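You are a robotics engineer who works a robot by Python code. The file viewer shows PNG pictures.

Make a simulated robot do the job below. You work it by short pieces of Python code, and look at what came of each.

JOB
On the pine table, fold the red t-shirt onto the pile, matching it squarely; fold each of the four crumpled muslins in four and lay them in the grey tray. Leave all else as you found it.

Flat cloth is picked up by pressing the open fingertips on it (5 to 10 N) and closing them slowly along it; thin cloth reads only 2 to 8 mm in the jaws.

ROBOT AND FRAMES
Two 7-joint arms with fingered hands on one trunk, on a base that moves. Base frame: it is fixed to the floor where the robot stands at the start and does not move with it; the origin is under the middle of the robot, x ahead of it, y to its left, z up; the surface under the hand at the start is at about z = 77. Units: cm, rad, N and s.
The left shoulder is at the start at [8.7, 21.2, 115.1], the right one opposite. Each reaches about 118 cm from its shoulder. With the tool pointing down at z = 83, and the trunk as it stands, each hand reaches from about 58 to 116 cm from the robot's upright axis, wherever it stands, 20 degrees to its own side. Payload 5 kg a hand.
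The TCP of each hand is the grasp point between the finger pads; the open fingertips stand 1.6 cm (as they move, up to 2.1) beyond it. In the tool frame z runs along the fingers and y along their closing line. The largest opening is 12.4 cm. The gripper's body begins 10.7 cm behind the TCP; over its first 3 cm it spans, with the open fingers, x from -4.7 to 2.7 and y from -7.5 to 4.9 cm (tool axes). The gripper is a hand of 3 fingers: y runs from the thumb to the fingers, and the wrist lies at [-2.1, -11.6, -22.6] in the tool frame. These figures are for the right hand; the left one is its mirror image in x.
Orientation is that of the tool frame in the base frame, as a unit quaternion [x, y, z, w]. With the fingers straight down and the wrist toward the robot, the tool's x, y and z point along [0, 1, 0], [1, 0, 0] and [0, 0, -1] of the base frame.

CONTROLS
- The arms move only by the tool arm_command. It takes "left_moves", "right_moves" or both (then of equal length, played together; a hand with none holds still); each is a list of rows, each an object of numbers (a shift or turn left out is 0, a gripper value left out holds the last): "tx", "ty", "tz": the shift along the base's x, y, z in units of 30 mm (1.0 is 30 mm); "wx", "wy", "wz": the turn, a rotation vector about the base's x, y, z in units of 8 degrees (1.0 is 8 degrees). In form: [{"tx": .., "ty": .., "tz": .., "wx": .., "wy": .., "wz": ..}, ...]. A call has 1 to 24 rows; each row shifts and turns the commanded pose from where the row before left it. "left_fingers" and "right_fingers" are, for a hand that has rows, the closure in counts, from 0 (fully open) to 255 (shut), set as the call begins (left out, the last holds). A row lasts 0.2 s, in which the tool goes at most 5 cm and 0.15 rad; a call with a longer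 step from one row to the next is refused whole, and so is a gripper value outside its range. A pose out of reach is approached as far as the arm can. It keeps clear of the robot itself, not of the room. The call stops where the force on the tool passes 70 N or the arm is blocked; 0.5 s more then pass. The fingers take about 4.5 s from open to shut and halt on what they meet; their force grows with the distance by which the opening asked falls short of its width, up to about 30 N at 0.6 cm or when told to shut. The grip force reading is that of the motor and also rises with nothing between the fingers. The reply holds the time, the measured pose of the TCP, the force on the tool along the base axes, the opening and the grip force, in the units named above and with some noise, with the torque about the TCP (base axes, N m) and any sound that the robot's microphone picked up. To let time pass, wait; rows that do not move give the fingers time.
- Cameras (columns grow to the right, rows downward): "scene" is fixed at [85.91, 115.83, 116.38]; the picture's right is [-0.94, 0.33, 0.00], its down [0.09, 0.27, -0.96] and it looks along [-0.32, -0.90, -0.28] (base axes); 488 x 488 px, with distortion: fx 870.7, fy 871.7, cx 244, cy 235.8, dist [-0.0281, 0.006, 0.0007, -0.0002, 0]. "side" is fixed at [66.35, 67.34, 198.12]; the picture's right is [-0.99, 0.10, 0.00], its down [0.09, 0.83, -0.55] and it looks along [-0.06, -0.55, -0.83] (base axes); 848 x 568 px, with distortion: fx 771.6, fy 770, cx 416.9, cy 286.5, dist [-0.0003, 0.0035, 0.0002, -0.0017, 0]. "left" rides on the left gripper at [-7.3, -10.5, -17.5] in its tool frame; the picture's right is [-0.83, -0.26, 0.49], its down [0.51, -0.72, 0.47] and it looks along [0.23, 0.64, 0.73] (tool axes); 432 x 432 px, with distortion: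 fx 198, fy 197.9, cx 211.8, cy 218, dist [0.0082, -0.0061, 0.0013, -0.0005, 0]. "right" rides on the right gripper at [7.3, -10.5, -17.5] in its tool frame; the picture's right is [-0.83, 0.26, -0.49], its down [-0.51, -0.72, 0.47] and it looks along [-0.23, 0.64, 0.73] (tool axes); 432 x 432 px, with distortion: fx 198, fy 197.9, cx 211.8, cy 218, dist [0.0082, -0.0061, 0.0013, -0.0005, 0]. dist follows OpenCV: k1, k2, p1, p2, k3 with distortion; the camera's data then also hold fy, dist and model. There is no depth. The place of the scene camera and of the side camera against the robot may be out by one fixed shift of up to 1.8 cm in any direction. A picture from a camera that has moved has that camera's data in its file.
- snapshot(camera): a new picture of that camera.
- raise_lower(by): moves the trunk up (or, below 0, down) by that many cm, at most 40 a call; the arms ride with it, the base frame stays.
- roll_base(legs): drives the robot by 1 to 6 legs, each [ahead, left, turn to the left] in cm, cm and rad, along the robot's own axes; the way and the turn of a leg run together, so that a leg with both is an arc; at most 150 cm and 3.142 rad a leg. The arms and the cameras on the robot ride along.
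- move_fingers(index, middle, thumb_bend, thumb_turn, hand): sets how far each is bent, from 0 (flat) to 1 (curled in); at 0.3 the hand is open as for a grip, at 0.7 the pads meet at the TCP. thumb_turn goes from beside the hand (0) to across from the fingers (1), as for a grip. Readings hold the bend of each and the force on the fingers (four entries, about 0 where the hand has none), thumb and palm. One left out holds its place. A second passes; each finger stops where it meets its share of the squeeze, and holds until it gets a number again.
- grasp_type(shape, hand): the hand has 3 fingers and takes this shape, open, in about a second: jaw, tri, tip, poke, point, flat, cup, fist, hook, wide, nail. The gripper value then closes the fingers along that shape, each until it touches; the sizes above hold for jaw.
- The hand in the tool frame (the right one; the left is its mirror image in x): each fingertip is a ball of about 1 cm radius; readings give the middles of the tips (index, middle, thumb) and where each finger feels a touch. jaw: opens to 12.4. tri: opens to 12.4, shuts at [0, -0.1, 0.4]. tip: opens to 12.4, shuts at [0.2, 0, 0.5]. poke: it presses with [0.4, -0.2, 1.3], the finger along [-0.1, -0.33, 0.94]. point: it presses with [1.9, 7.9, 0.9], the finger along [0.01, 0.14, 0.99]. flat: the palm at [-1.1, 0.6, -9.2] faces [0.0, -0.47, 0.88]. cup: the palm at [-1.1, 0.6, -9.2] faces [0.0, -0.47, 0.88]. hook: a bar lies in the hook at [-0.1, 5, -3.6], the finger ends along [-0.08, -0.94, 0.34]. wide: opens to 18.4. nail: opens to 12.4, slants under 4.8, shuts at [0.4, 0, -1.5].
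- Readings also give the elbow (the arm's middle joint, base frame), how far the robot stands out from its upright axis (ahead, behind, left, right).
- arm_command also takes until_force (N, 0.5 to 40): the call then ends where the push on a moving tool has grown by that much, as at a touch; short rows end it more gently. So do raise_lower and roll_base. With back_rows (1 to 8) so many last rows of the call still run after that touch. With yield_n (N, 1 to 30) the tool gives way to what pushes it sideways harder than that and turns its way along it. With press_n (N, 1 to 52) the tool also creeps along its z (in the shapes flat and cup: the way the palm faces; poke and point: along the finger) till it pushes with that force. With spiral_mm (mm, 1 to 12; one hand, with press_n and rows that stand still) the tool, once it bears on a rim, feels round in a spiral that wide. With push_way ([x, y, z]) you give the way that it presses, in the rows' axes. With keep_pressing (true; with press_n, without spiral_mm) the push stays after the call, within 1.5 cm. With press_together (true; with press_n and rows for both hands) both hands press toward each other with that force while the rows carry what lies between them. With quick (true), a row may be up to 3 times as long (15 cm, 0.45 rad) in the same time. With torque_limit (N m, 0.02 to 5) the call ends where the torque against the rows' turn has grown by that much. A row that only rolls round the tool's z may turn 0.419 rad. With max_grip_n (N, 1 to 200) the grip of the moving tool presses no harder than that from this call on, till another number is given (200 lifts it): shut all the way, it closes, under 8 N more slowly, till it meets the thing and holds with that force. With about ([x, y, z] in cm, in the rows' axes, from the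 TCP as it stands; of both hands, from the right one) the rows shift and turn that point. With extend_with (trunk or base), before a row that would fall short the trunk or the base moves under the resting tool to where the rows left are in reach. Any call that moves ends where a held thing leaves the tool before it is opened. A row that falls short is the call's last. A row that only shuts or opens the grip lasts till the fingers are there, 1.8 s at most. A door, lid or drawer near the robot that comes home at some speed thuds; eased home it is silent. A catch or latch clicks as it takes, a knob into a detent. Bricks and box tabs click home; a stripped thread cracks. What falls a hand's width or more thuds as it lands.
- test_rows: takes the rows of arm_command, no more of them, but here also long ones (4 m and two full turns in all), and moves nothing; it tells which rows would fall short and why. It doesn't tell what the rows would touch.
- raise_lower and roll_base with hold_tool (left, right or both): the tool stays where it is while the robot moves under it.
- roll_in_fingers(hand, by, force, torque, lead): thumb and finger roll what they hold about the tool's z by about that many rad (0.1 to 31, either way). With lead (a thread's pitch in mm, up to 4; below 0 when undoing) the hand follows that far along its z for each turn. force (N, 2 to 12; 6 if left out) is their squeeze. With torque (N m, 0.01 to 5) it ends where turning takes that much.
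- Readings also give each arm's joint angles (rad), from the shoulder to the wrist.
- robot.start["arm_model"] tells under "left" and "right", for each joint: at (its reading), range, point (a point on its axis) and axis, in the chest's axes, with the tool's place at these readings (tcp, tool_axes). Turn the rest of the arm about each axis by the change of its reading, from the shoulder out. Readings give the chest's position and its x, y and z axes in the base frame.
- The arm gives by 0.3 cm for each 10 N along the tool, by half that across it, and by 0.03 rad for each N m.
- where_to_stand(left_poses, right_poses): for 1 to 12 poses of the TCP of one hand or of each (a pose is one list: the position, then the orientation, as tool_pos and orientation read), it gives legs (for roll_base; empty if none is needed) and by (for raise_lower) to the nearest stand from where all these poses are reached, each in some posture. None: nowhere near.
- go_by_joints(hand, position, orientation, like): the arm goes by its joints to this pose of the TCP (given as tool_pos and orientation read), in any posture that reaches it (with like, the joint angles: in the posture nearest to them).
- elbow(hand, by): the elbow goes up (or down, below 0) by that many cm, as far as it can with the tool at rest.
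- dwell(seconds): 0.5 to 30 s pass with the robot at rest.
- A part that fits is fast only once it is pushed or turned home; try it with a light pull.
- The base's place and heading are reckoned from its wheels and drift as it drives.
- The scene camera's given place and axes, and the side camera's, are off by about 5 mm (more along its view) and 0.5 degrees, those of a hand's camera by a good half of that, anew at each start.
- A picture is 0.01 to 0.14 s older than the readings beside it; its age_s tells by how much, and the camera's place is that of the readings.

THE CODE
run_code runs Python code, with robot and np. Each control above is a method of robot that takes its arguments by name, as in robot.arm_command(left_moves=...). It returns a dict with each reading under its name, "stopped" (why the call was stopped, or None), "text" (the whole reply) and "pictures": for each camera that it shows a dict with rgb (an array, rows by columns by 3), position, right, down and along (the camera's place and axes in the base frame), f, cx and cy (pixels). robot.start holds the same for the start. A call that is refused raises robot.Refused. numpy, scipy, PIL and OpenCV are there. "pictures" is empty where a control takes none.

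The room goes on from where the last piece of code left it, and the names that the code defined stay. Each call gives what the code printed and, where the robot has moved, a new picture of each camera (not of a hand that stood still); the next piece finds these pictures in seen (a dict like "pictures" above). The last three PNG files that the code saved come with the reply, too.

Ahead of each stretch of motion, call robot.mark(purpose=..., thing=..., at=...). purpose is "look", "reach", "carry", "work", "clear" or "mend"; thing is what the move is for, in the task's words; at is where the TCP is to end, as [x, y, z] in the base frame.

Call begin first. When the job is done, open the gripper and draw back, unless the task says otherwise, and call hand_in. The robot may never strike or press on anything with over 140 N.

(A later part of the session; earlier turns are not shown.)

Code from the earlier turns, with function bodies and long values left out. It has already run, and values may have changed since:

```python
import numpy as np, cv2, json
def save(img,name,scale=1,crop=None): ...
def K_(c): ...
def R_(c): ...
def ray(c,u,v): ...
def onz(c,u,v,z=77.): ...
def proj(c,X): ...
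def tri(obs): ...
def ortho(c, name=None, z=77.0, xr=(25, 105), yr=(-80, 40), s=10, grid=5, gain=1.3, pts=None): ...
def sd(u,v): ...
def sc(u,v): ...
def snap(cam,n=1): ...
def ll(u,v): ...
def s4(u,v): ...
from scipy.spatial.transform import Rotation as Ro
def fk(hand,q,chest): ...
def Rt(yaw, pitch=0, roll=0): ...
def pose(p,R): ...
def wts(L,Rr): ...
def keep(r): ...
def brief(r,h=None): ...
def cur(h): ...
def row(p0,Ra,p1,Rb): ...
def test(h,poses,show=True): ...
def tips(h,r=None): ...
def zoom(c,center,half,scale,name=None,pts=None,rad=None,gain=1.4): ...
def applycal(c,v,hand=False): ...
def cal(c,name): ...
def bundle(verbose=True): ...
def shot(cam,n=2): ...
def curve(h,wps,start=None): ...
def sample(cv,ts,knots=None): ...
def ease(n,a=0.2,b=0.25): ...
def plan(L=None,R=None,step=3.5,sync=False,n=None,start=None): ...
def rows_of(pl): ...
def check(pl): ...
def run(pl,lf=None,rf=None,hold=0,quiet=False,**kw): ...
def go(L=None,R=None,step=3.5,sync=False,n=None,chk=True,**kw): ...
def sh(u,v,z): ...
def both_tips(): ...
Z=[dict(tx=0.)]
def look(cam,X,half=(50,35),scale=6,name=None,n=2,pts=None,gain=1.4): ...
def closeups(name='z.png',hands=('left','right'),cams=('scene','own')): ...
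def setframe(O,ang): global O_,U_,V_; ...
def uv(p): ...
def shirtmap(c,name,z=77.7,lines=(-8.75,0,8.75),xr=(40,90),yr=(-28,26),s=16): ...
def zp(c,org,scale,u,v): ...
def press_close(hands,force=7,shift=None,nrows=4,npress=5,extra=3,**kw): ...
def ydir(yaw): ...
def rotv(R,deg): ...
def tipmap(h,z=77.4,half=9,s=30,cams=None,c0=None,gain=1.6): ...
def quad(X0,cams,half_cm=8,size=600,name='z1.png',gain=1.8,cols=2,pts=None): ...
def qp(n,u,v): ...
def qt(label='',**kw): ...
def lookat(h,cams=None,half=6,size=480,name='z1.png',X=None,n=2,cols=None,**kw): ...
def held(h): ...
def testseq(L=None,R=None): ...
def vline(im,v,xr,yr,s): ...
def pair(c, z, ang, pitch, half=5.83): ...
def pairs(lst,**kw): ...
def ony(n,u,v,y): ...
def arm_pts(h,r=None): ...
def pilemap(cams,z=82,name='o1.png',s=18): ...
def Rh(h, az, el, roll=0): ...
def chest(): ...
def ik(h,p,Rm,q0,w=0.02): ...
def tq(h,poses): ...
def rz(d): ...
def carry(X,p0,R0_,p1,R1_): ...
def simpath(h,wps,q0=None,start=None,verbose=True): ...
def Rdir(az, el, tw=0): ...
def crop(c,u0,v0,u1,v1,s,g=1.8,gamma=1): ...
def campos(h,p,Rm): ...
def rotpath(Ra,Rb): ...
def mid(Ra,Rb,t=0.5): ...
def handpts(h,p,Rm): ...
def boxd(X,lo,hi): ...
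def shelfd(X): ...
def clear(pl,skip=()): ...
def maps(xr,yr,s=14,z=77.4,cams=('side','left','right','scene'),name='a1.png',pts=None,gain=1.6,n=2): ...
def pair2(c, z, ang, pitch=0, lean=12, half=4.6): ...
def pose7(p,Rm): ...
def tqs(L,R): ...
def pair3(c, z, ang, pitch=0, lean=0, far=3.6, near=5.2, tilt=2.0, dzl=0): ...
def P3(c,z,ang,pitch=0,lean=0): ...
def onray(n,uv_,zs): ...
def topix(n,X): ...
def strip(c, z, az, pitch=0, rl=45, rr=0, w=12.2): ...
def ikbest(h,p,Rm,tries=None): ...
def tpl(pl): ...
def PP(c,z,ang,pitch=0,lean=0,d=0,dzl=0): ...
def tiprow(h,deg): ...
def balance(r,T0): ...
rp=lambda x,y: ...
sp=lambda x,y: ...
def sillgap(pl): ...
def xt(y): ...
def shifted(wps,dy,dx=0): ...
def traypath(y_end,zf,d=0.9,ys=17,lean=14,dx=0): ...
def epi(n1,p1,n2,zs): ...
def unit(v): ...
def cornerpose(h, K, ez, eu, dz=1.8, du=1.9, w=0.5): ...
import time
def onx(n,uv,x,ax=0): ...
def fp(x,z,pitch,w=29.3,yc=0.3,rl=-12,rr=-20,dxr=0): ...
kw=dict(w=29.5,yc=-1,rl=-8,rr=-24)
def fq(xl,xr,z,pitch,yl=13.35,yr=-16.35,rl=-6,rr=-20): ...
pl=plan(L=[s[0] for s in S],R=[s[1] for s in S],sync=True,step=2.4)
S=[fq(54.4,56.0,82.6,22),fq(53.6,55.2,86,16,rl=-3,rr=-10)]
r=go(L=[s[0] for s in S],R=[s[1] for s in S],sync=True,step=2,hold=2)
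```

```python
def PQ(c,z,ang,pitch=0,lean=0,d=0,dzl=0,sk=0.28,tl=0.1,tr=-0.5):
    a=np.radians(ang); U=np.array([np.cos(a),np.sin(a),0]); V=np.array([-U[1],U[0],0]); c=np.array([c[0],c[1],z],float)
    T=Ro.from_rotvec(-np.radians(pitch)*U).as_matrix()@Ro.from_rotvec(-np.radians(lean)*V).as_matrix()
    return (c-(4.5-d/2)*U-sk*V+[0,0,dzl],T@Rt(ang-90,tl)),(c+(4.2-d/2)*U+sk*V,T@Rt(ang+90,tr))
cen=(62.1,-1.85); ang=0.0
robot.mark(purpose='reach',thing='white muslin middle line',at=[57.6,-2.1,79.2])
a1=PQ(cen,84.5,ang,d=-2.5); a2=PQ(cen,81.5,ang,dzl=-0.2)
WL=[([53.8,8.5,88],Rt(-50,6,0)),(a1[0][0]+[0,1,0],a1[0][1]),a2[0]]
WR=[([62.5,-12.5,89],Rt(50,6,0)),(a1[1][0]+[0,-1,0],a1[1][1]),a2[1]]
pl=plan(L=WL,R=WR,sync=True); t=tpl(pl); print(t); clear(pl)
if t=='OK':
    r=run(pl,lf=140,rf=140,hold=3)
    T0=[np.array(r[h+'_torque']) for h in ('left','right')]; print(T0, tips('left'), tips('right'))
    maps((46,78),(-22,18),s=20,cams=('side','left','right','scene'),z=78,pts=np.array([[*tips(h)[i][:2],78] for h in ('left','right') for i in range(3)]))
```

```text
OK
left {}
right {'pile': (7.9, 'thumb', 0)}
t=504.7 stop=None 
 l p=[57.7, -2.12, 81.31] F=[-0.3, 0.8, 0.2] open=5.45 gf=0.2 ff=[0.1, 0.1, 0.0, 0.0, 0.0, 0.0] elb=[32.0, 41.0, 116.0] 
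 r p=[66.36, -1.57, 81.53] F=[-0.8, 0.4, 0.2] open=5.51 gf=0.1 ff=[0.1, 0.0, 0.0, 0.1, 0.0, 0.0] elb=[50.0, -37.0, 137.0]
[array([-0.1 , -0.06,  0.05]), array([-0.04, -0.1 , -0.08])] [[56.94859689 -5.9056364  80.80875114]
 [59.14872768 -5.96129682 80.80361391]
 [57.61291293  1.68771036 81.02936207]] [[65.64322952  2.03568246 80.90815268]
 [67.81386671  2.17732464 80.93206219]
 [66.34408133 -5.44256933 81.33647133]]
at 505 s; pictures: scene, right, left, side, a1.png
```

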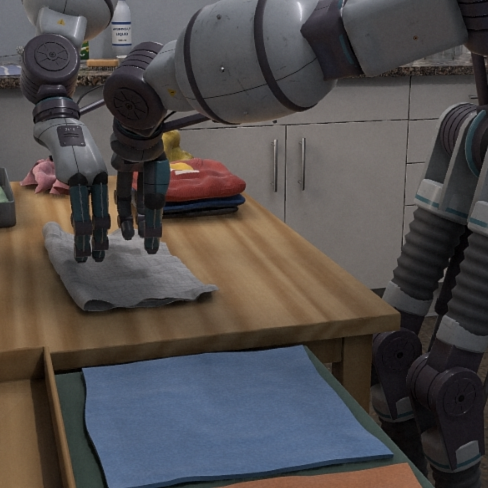

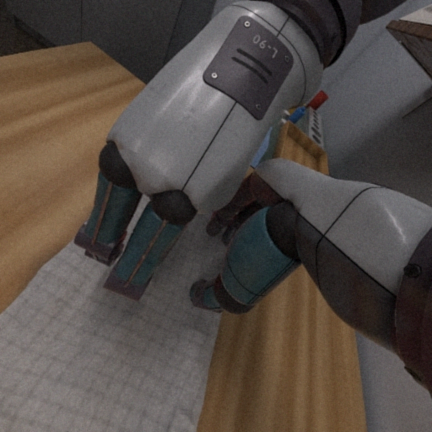

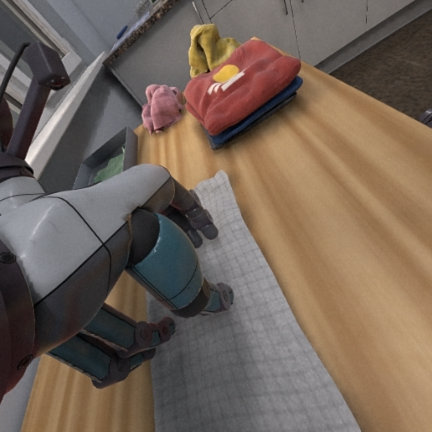

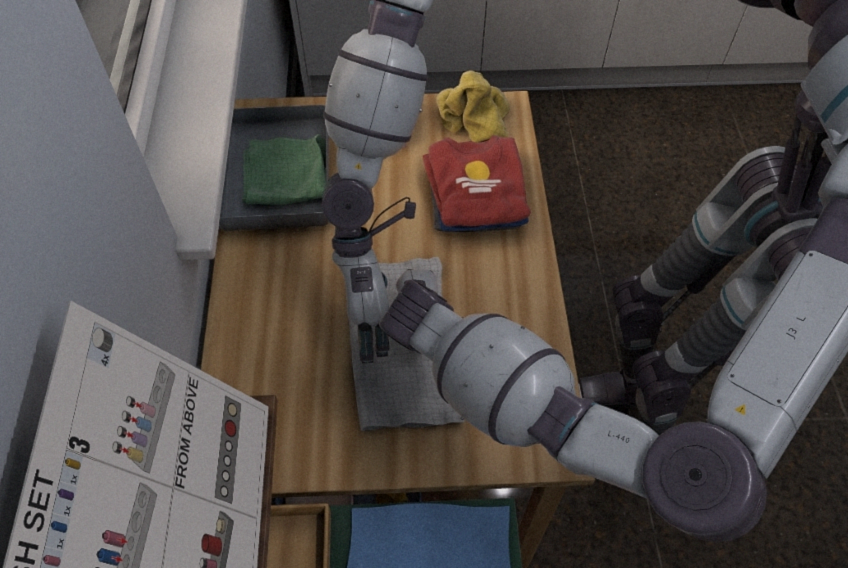

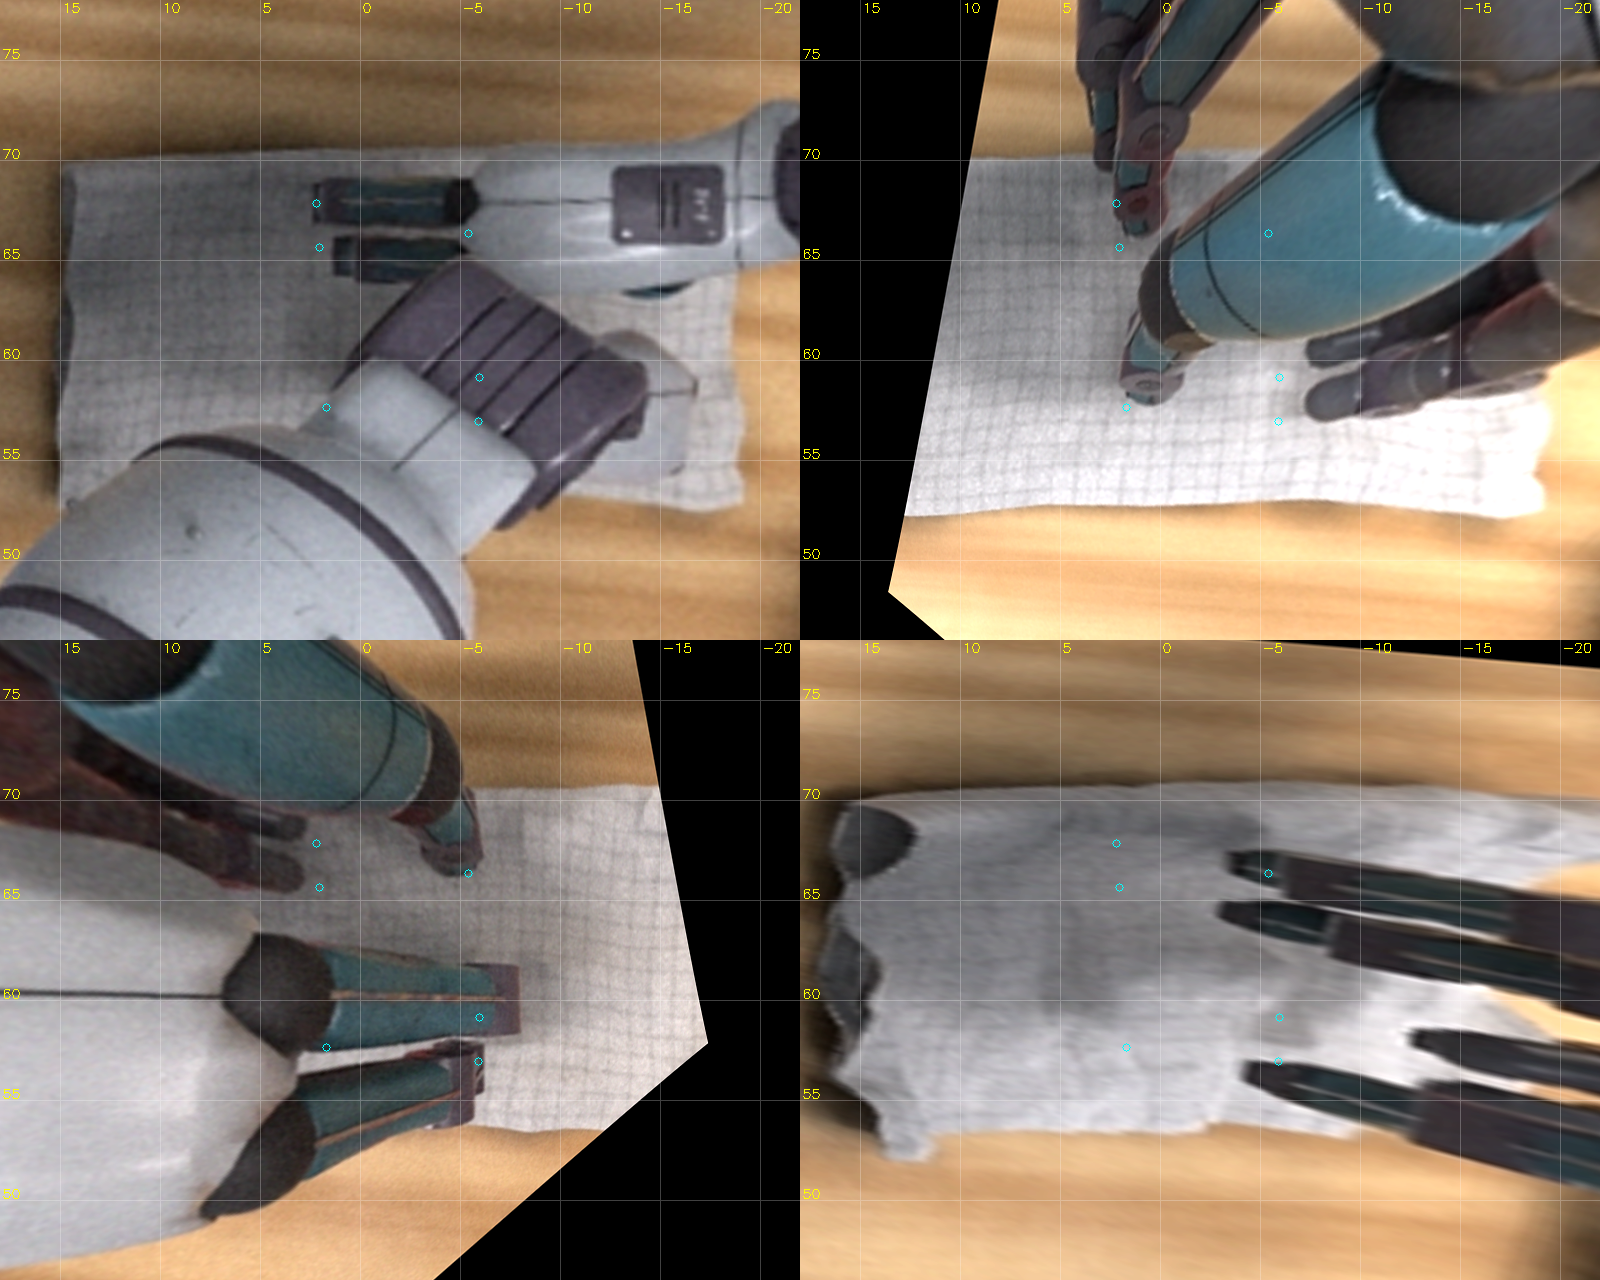

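```python
robot.mark(purpose='work',thing='white muslin second fold',at=[57.6,-2.1,78.6])
a3=PQ(cen,79.4,ang,dzl=-0.3)
r=go(L=[a3[0]],R=[a3[1]],n=3,quiet=True)
r=keep(robot.arm_command(left_moves=Z*5,right_moves=Z*5,press_n=8.3)); brief(r); balance(r,T0)
```

```text
t=507.4 stop=None 
 l p=[57.51, -2.22, 78.42] F=[0.2, 1.9, 12.0] open=5.51 gf=0.1 ff=[0.0, 0.0, 0.1, 0.1, 0.0, 0.0] elb=[32.0, 41.0, 115.0] 
 r p=[66.26, -1.53, 78.93] F=[-1.4, -0.4, 10.7] open=5.51 gf=0.1 ff=[0.1, 0.1, 0.0, 0.1, 0.1, 0.0] elb=[50.0, -38.0, 133.0]
left contact at tool x,y = 0.1 1.8 F [  0.2  -1.9 -12. ] tilt 0.23 roll -0.23
right contact at tool x,y = -0.5 3.3 F [  1.4  -0.4 -10.7] tilt -0.11 roll 0.11
at 507 s; pictures: scene, right, left, side
```

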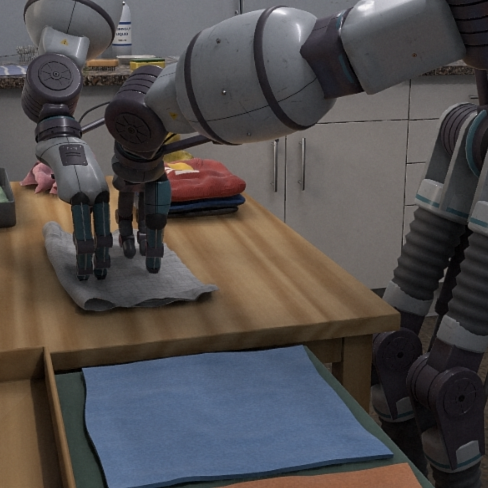

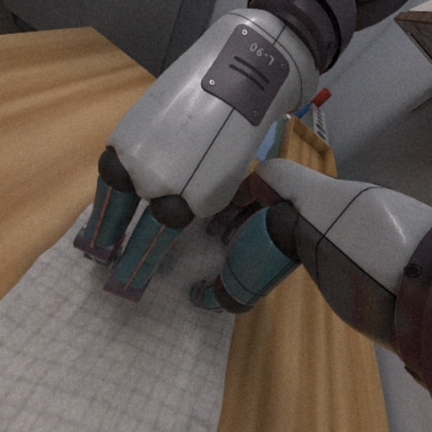

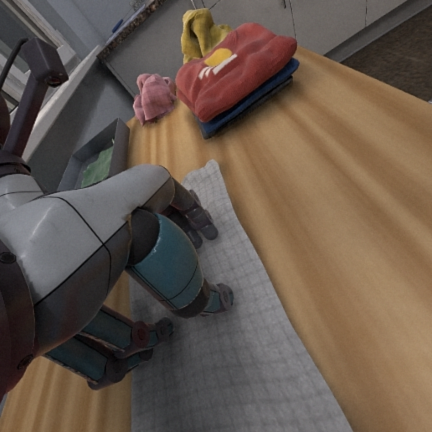

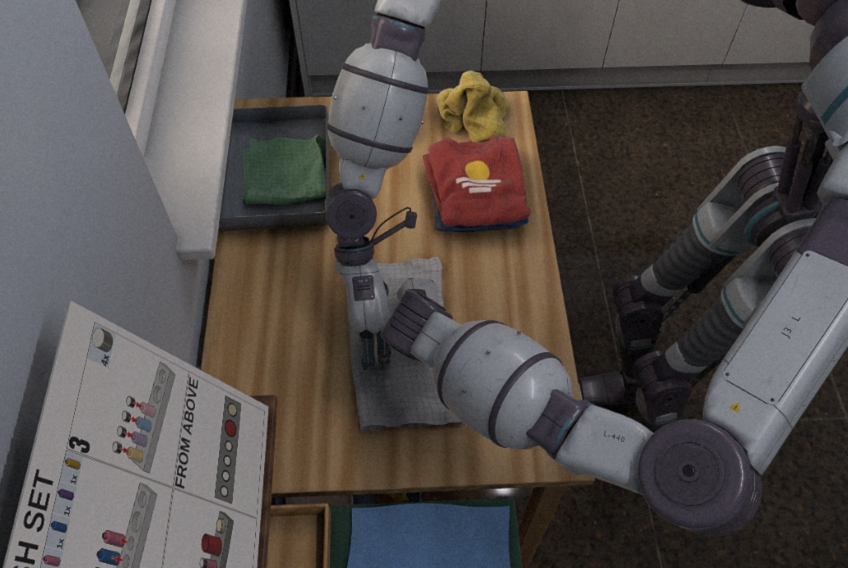

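```python
r=keep(robot.arm_command(left_moves=[tiprow('left',-0.4)]+Z*2,right_moves=[tiprow('right',-0.9)]+Z*2,press_n=8.3)); brief(r); balance(r,T0)
```

```text
t=508.5 stop=None 
 l p=[57.51, -2.13, 78.44] F=[-0.8, 0.6, 6.7] open=5.58 gf=0.0 ff=[0.0, 0.1, 0.0, 0.0, 0.1, 0.0] elb=[31.0, 41.0, 115.0] 
 r p=[66.27, -1.61, 78.94] F=[-1.2, 0.5, 6.5] open=5.58 gf=0.0 ff=[0.1, 0.1, 0.0, 0.0, 0.3, 0.1] elb=[50.0, -38.0, 133.0]
left contact at tool x,y = 0.7 1.2 F [-0.8 -0.6 -6.7] tilt 0.34 roll 0.00
right contact at tool x,y = -0.5 -3.1 F [ 1.2  0.6 -6.5] tilt 0.46 roll -0.23
at 508 s; pictures: scene, side
```

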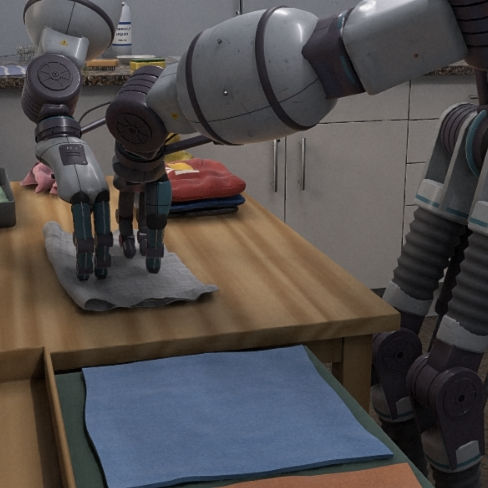

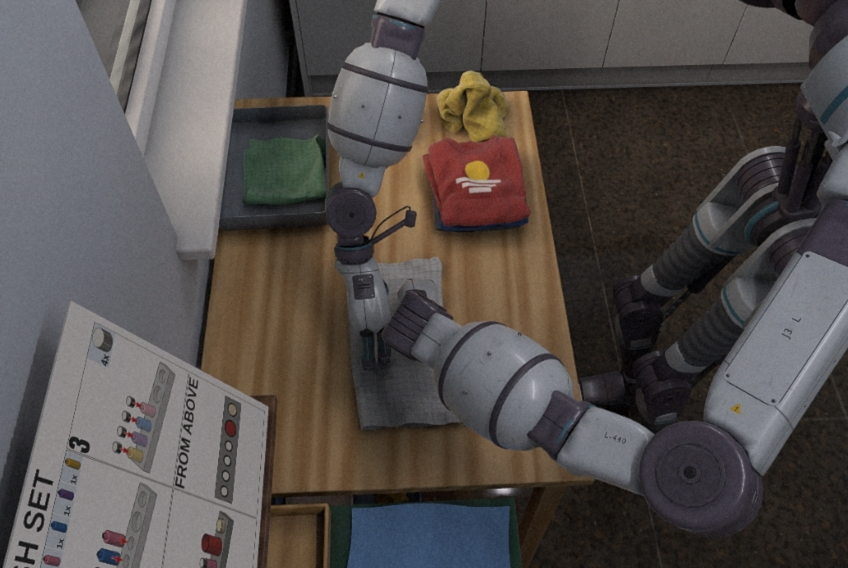

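```python
r=keep(robot.arm_command(left_moves=Z*2,right_moves=[tiprow('right',0.52)]+Z,press_n=8.3)); balance(r,T0)
r=keep(robot.arm_command(left_moves=Z*9,right_moves=Z*9,press_n=8.3,left_fingers=255,right_fingers=255)); brief(r); balance(r,T0)
print(r['left_fingertips'],r['right_fingertips'])
maps((46,78),(-22,18),s=20,cams=('side','left','right','scene'),z=78)
```

```text
left contact at tool x,y = 0.1 0.6 F [-1.  -1.3 -7.2] tilt 0.11 roll 0.00
right contact at tool x,y = -1.2 3.8 F [ 1.3  1.1 -7.4] tilt 0.23 roll -0.23
t=514.1 stop=None 
 l p=[57.6, -2.17, 78.47] F=[2.8, 0.8, 7.3] open=0.00 gf=29.6 ff=[0.0, 0.0, 0.0, 0.0, 0.0, 0.0] elb=[31.0, 41.0, 115.0] 
 r p=[66.16, -1.55, 78.88] F=[-3.4, 0.5, 8.9] open=0.00 gf=30.2 ff=[0.1, 0.0, 0.0, 0.1, 2.4, 0.2] elb=[50.0, -38.0, 133.0]
left contact at tool x,y = 0.1 -1.0 F [ 2.8 -0.8 -7.3] tilt 0.23 roll -0.00
right contact at tool x,y = -0.2 -1.2 F [ 3.4  0.5 -8.9] tilt -0.23 roll -0.11
[[-0.88, 0.35, 0.5], [1.75, 0.3, 0.27], [0.22, -1.34, 0.3]] [[0.52, 1.05, 0.43], [-1.76, 0.08, 0.43], [0.01, -0.77, 0.32]]
at 514 s; pictures: scene, right, left, side, a1.png
```

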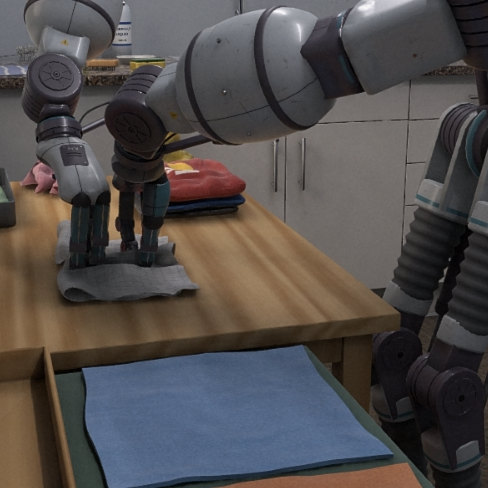

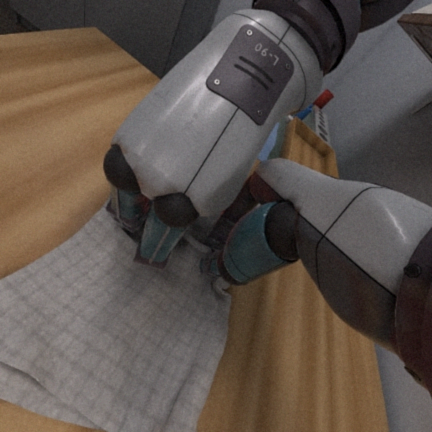

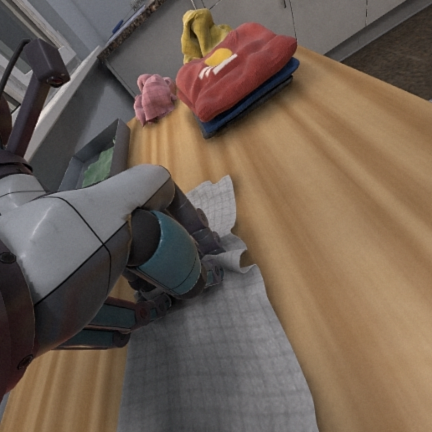

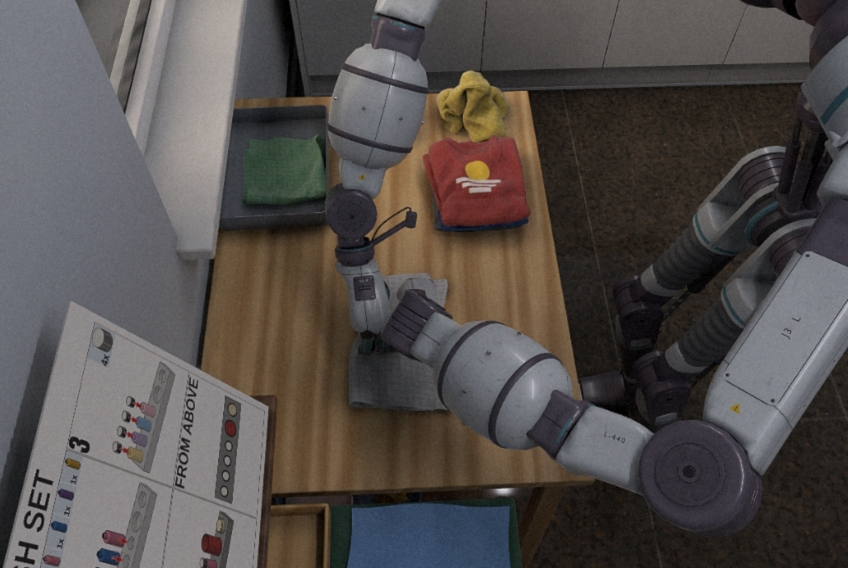

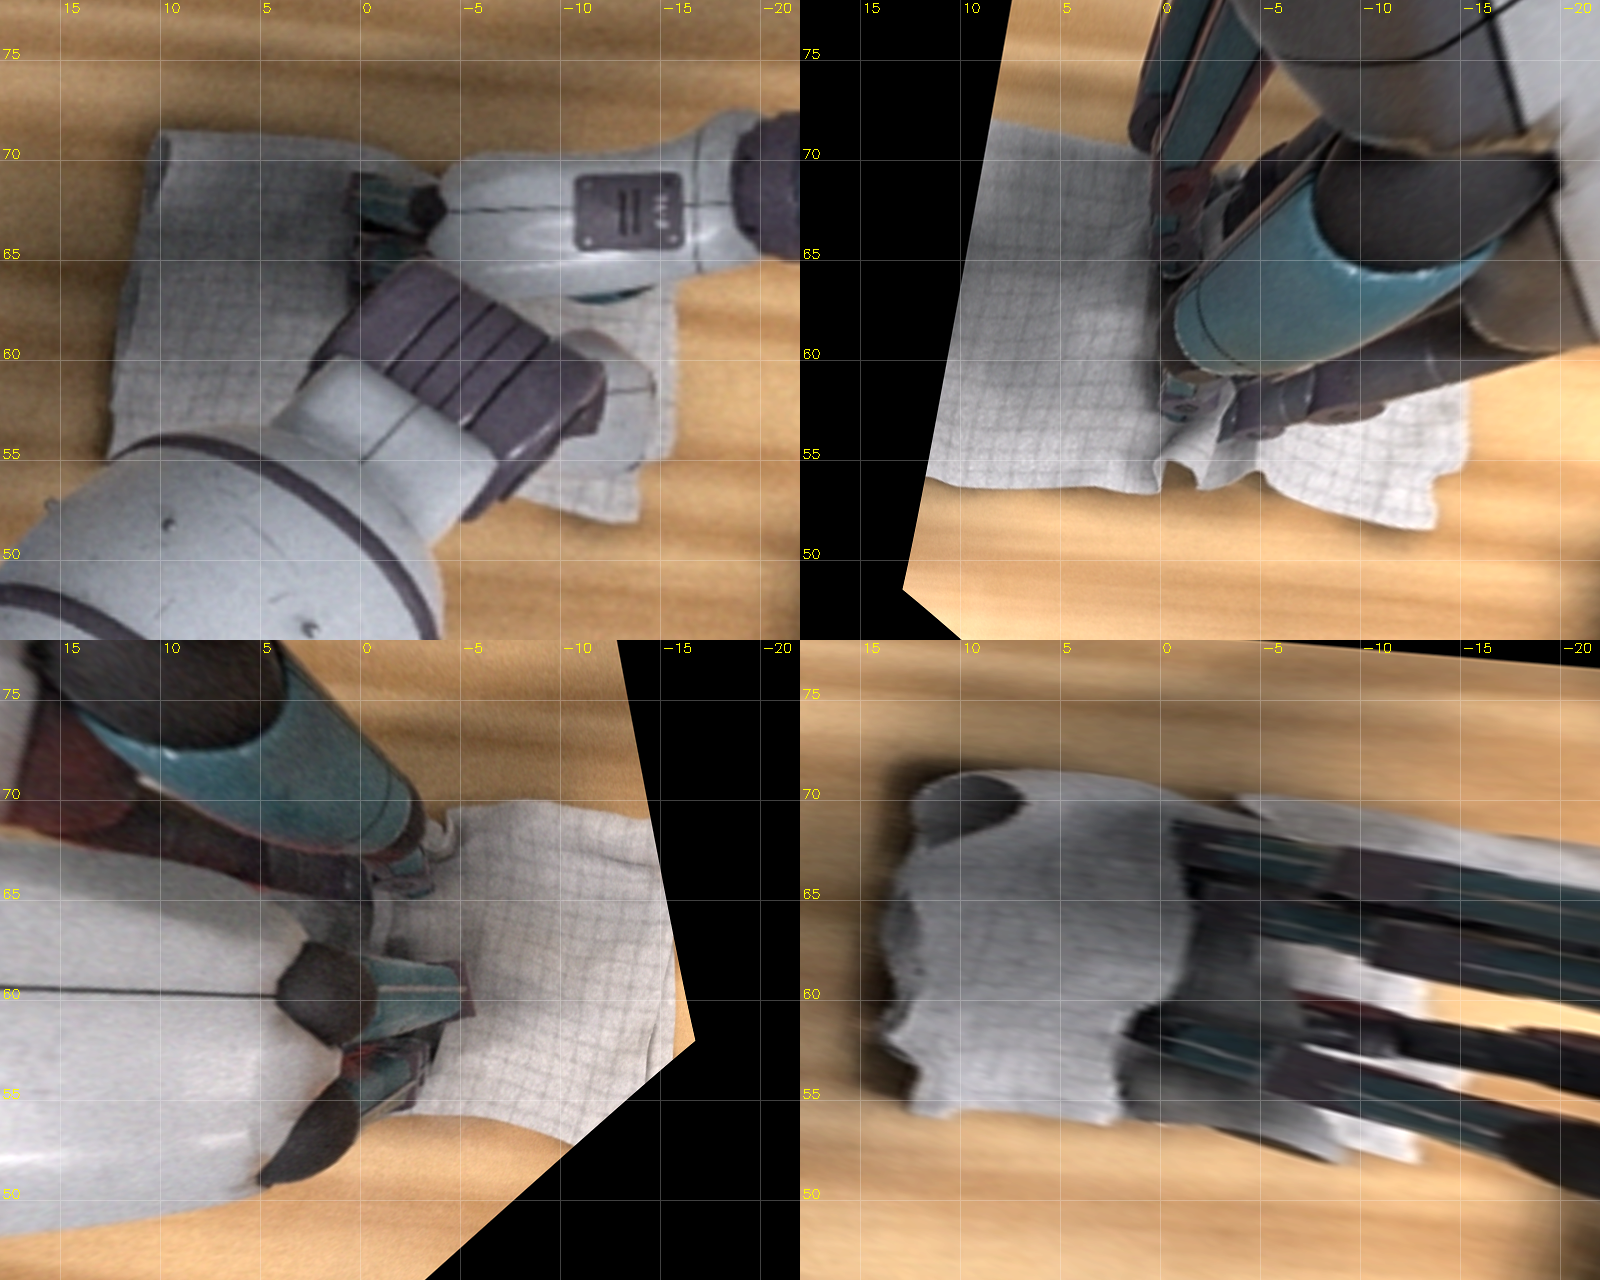

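```python
robot.mark(purpose='carry',thing='white muslin',at=[58,-2,99])
S=[PQ(cen,82,ang,d=0.7,dzl=-0.4),PQ(cen,90,ang,d=0.8,dzl=-0.4),PQ((62.5,-3),98,ang,d=0.8,dzl=-0.4)]
pl=plan(L=[s[0] for s in S],R=[s[1] for s in S],sync=True,step=2.2); print(tpl(pl))
r=run(pl,hold=2)
time.sleep(1)
cams={c:shot(c,2) for c in ('scene','side','left','right')}
quad(np.array([62.5,-3,90.]),cams,half_cm=14,size=700)
```

```text
OK
t=517.1 stop=None 
 l p=[58.34, -3.22, 97.2] F=[0.1, 0.6, 0.1] open=0.00 gf=30.4 ff=[0.0, 0.1, 0.0, 0.0, 0.0, 0.0] elb=[33.0, 43.0, 122.0] 
 r p=[66.43, -2.74, 97.66] F=[-1.2, 0.6, 0.2] open=0.00 gf=30.0 ff=[0.0, 0.1, 0.1, 0.0, 0.0, 0.0] elb=[48.0, -43.0, 147.0]
at 518 s; pictures: scene, right, left, side, z1.png
```

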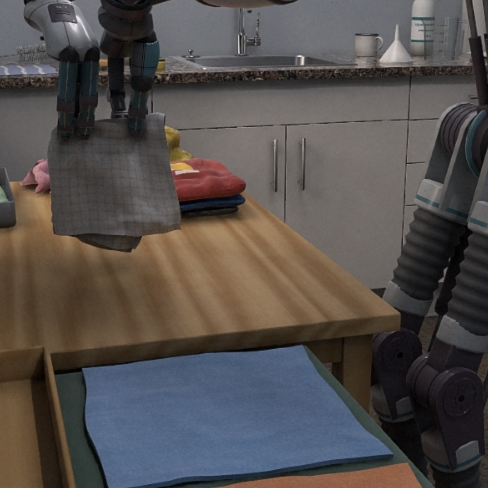

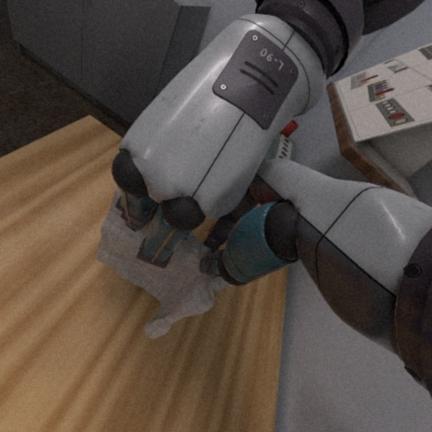

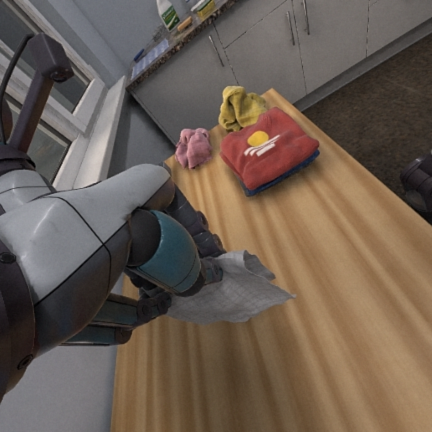

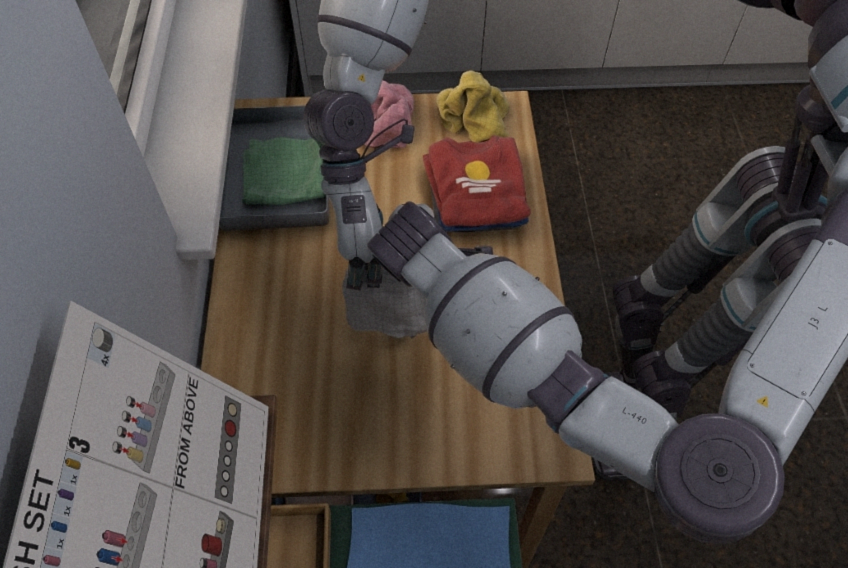

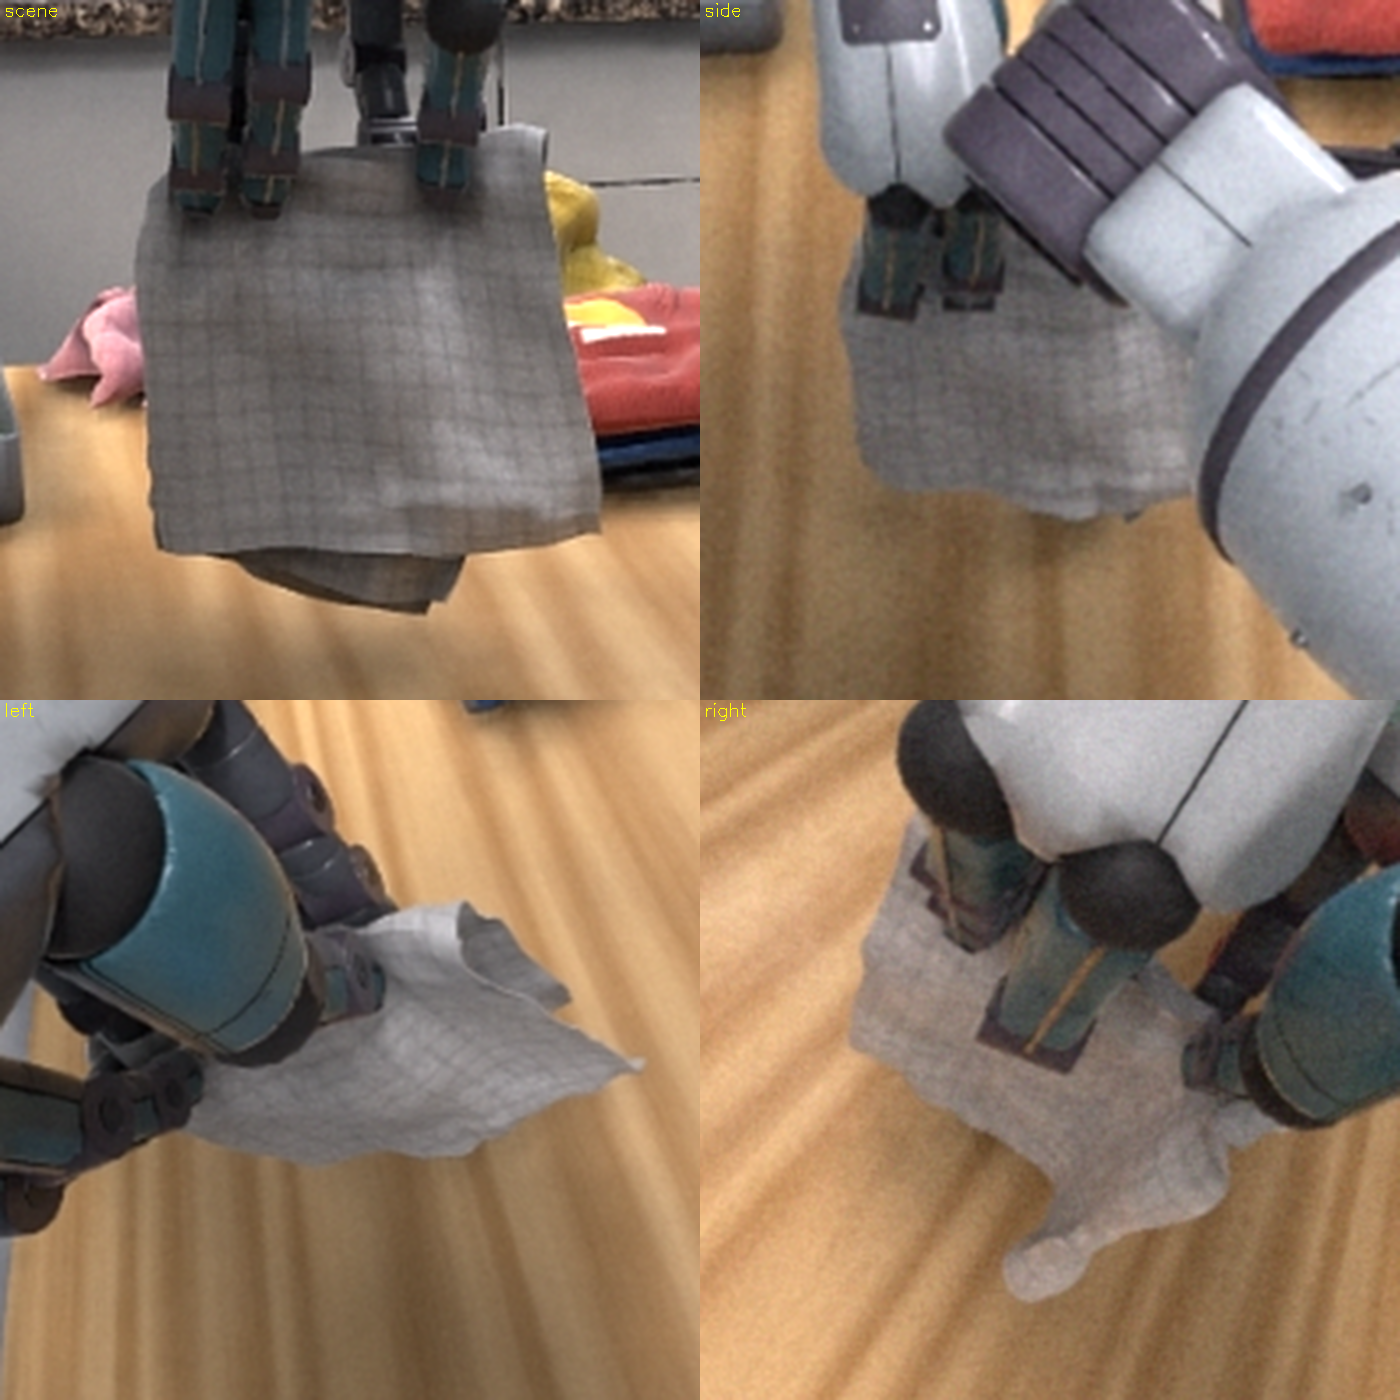

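```python
print('front near',qt('',scene=(600,532),left=(643,1065)))
print('front far',qt('',scene=(160,550),side=(872,483)))
print('back near',onray('scene',(430,612),[79,80,81,82]), epi('scene',(430,612),'right',[79,80,81,82]), epi('scene',(430,612),'left',[79,80,81,82]),epi('scene',(430,612),'side',[79,80,81,82]))
print('back far',onray('right',(1025,1292),[81,82,83,84,85,86]))
print('back r2',onray('right',(1225,1185),[84,88,92,95]))
print('back near r',onray('right',(852,1045),[80,82,84,86]))
print('left pts',onray('left',(568,1000),[82,85,88,91]))
quad(np.array([63,-5,88.]),{k:cams[k] for k in ('right','left')},half_cm=12,size=850,gain=3,name='z2.png')
```

```text
[ 5.324e+01 -3.000e-02  8.257e+01] [0.04 0.04]
front near [ 5.324e+01 -3.000e-02  8.257e+01]
 [70.46 -2.01 82.85] [0.15 0.15]
front far [70.46 -2.01 82.85]
back near [array([59.73, -2.92, 79.  ]), array([60.43,  0.29, 80.  ]), array([61.13,  3.5 , 81.  ]), array([61.83,  6.71, 82.  ])] [([59.7, -2.9, 79.0], [941.0, 1093.0]), ([60.4, 0.3, 80.0], [990.0, 1040.0]), ([61.1, 3.5, 81.0], [1034.0, 991.0]), ([61.8, 6.7, 82.0], [1074.0, 946.0])] [([59.7, -2.9, 79.0], [505.0, 1077.0]), ([60.4, 0.3, 80.0], [512.0, 1147.0]), ([61.1, 3.5, 81.0], [521.0, 1230.0]), ([61.8, 6.7, 82.0], [532.0, 1329.0])] [([59.7, -2.9, 79.0], [1125.0, 488.0]), ([60.4, 0.3, 80.0], [1116.0, 543.0]), ([61.1, 3.5, 81.0], [1106.0, 601.0]), ([61.8, 6.7, 82.0], [1097.0, 660.0])]
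back far [array([67.41, -9.7 , 81.  ]), array([67.17, -9.81, 82.  ]), array([66.92, -9.92, 83.  ]), array([ 66.68, -10.03,  84.  ]), array([ 66.44, -10.15,  85.  ]), array([ 66.2 , -10.26,  86.  ])]
back r2 [array([74.23, -2.53, 84.  ]), array([72.28, -3.96, 88.  ]), array([70.34, -5.38, 92.  ]), array([68.87, -6.45, 95.  ])]
back near r [array([54.98, -3.  , 80.  ]), array([55.22, -3.61, 82.  ]), array([55.47, -4.21, 84.  ]), array([55.72, -4.81, 86.  ])]
left pts [array([54.82, -3.91, 82.  ]), array([54.48, -2.89, 85.  ]), array([54.13, -1.88, 88.  ]), array([53.78, -0.87, 91.  ])]
at 518 s; pictures: z2.png
```

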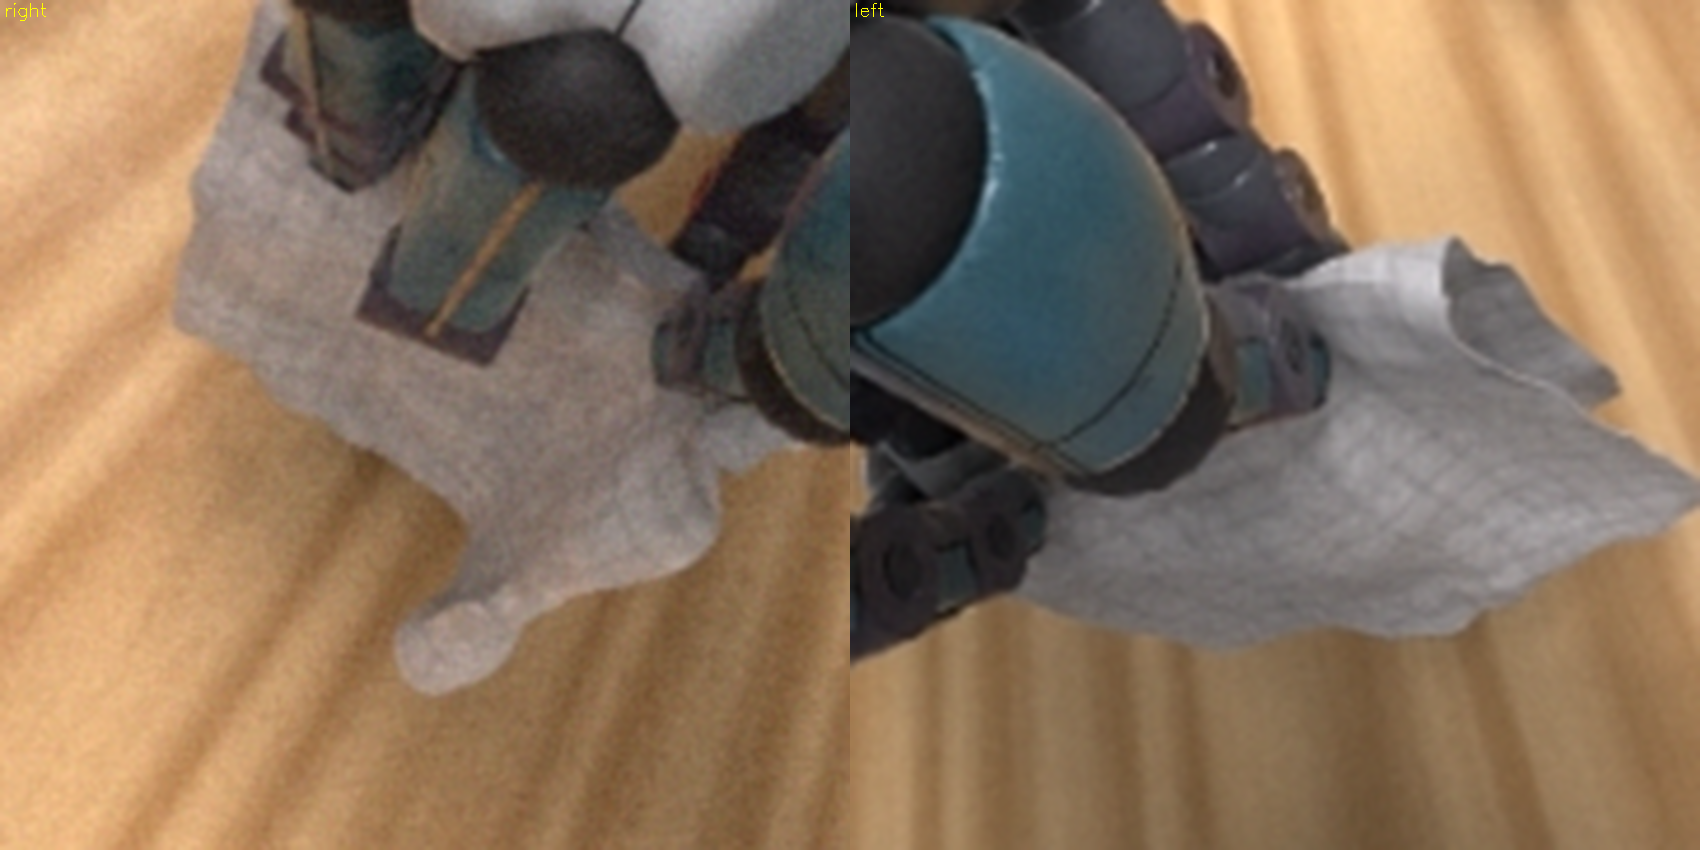

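```python
def PT(c,z,ang,pitch=0,lean=0,slope=0,d=0.8,dzl=-0.4,sk=0.28):
    a=np.radians(ang); U=np.array([np.cos(a),np.sin(a),0]); V=np.array([-U[1],U[0],0]); c=np.array([c[0],c[1],z],float)
    P=Ro.from_rotvec(-np.radians(pitch)*U).as_matrix()
    T=P@Ro.from_rotvec(-np.radians(lean)*V).as_matrix(); S=P@Ro.from_rotvec(-np.radians(slope)*V).as_matrix()
    return (c+S@(-(4.5-d/2)*U-sk*V+[0,0,dzl]),T@Rt(ang-90,0.1)),(c+S@((4.2-d/2)*U+sk*V),T@Rt(ang+90,-0.3))
S=[PT((63,-5),100.5,0,0,24,24)]
pl=plan(L=[s[0] for s in S],R=[s[1] for s in S],sync=True,n=7); t=tpl(pl); print(t)
if t=='OK':
    r=run(pl,hold=2)
    time.sleep(1.5)
    cams={c:shot(c,2) for c in ('scene','side','left','right')}
    quad(np.array([65,-5,92.]),cams,half_cm=14,size=700)
```

```text
OK
t=520.4 stop=None 
 l p=[59.48, -5.27, 98.45] F=[-0.6, 0.8, 0.3] open=0.00 gf=30.0 ff=[0.0, 0.1, 0.0, 0.0, 0.0, 0.0] elb=[31.0, 45.0, 122.0] 
 r p=[66.46, -4.72, 101.97] F=[-0.3, 0.4, 0.5] open=0.00 gf=30.2 ff=[0.1, 0.0, 0.0, 0.0, 0.0, 0.0] elb=[45.0, -41.0, 157.0]
at 524 s; pictures: scene, right, left, side, z1.png
```

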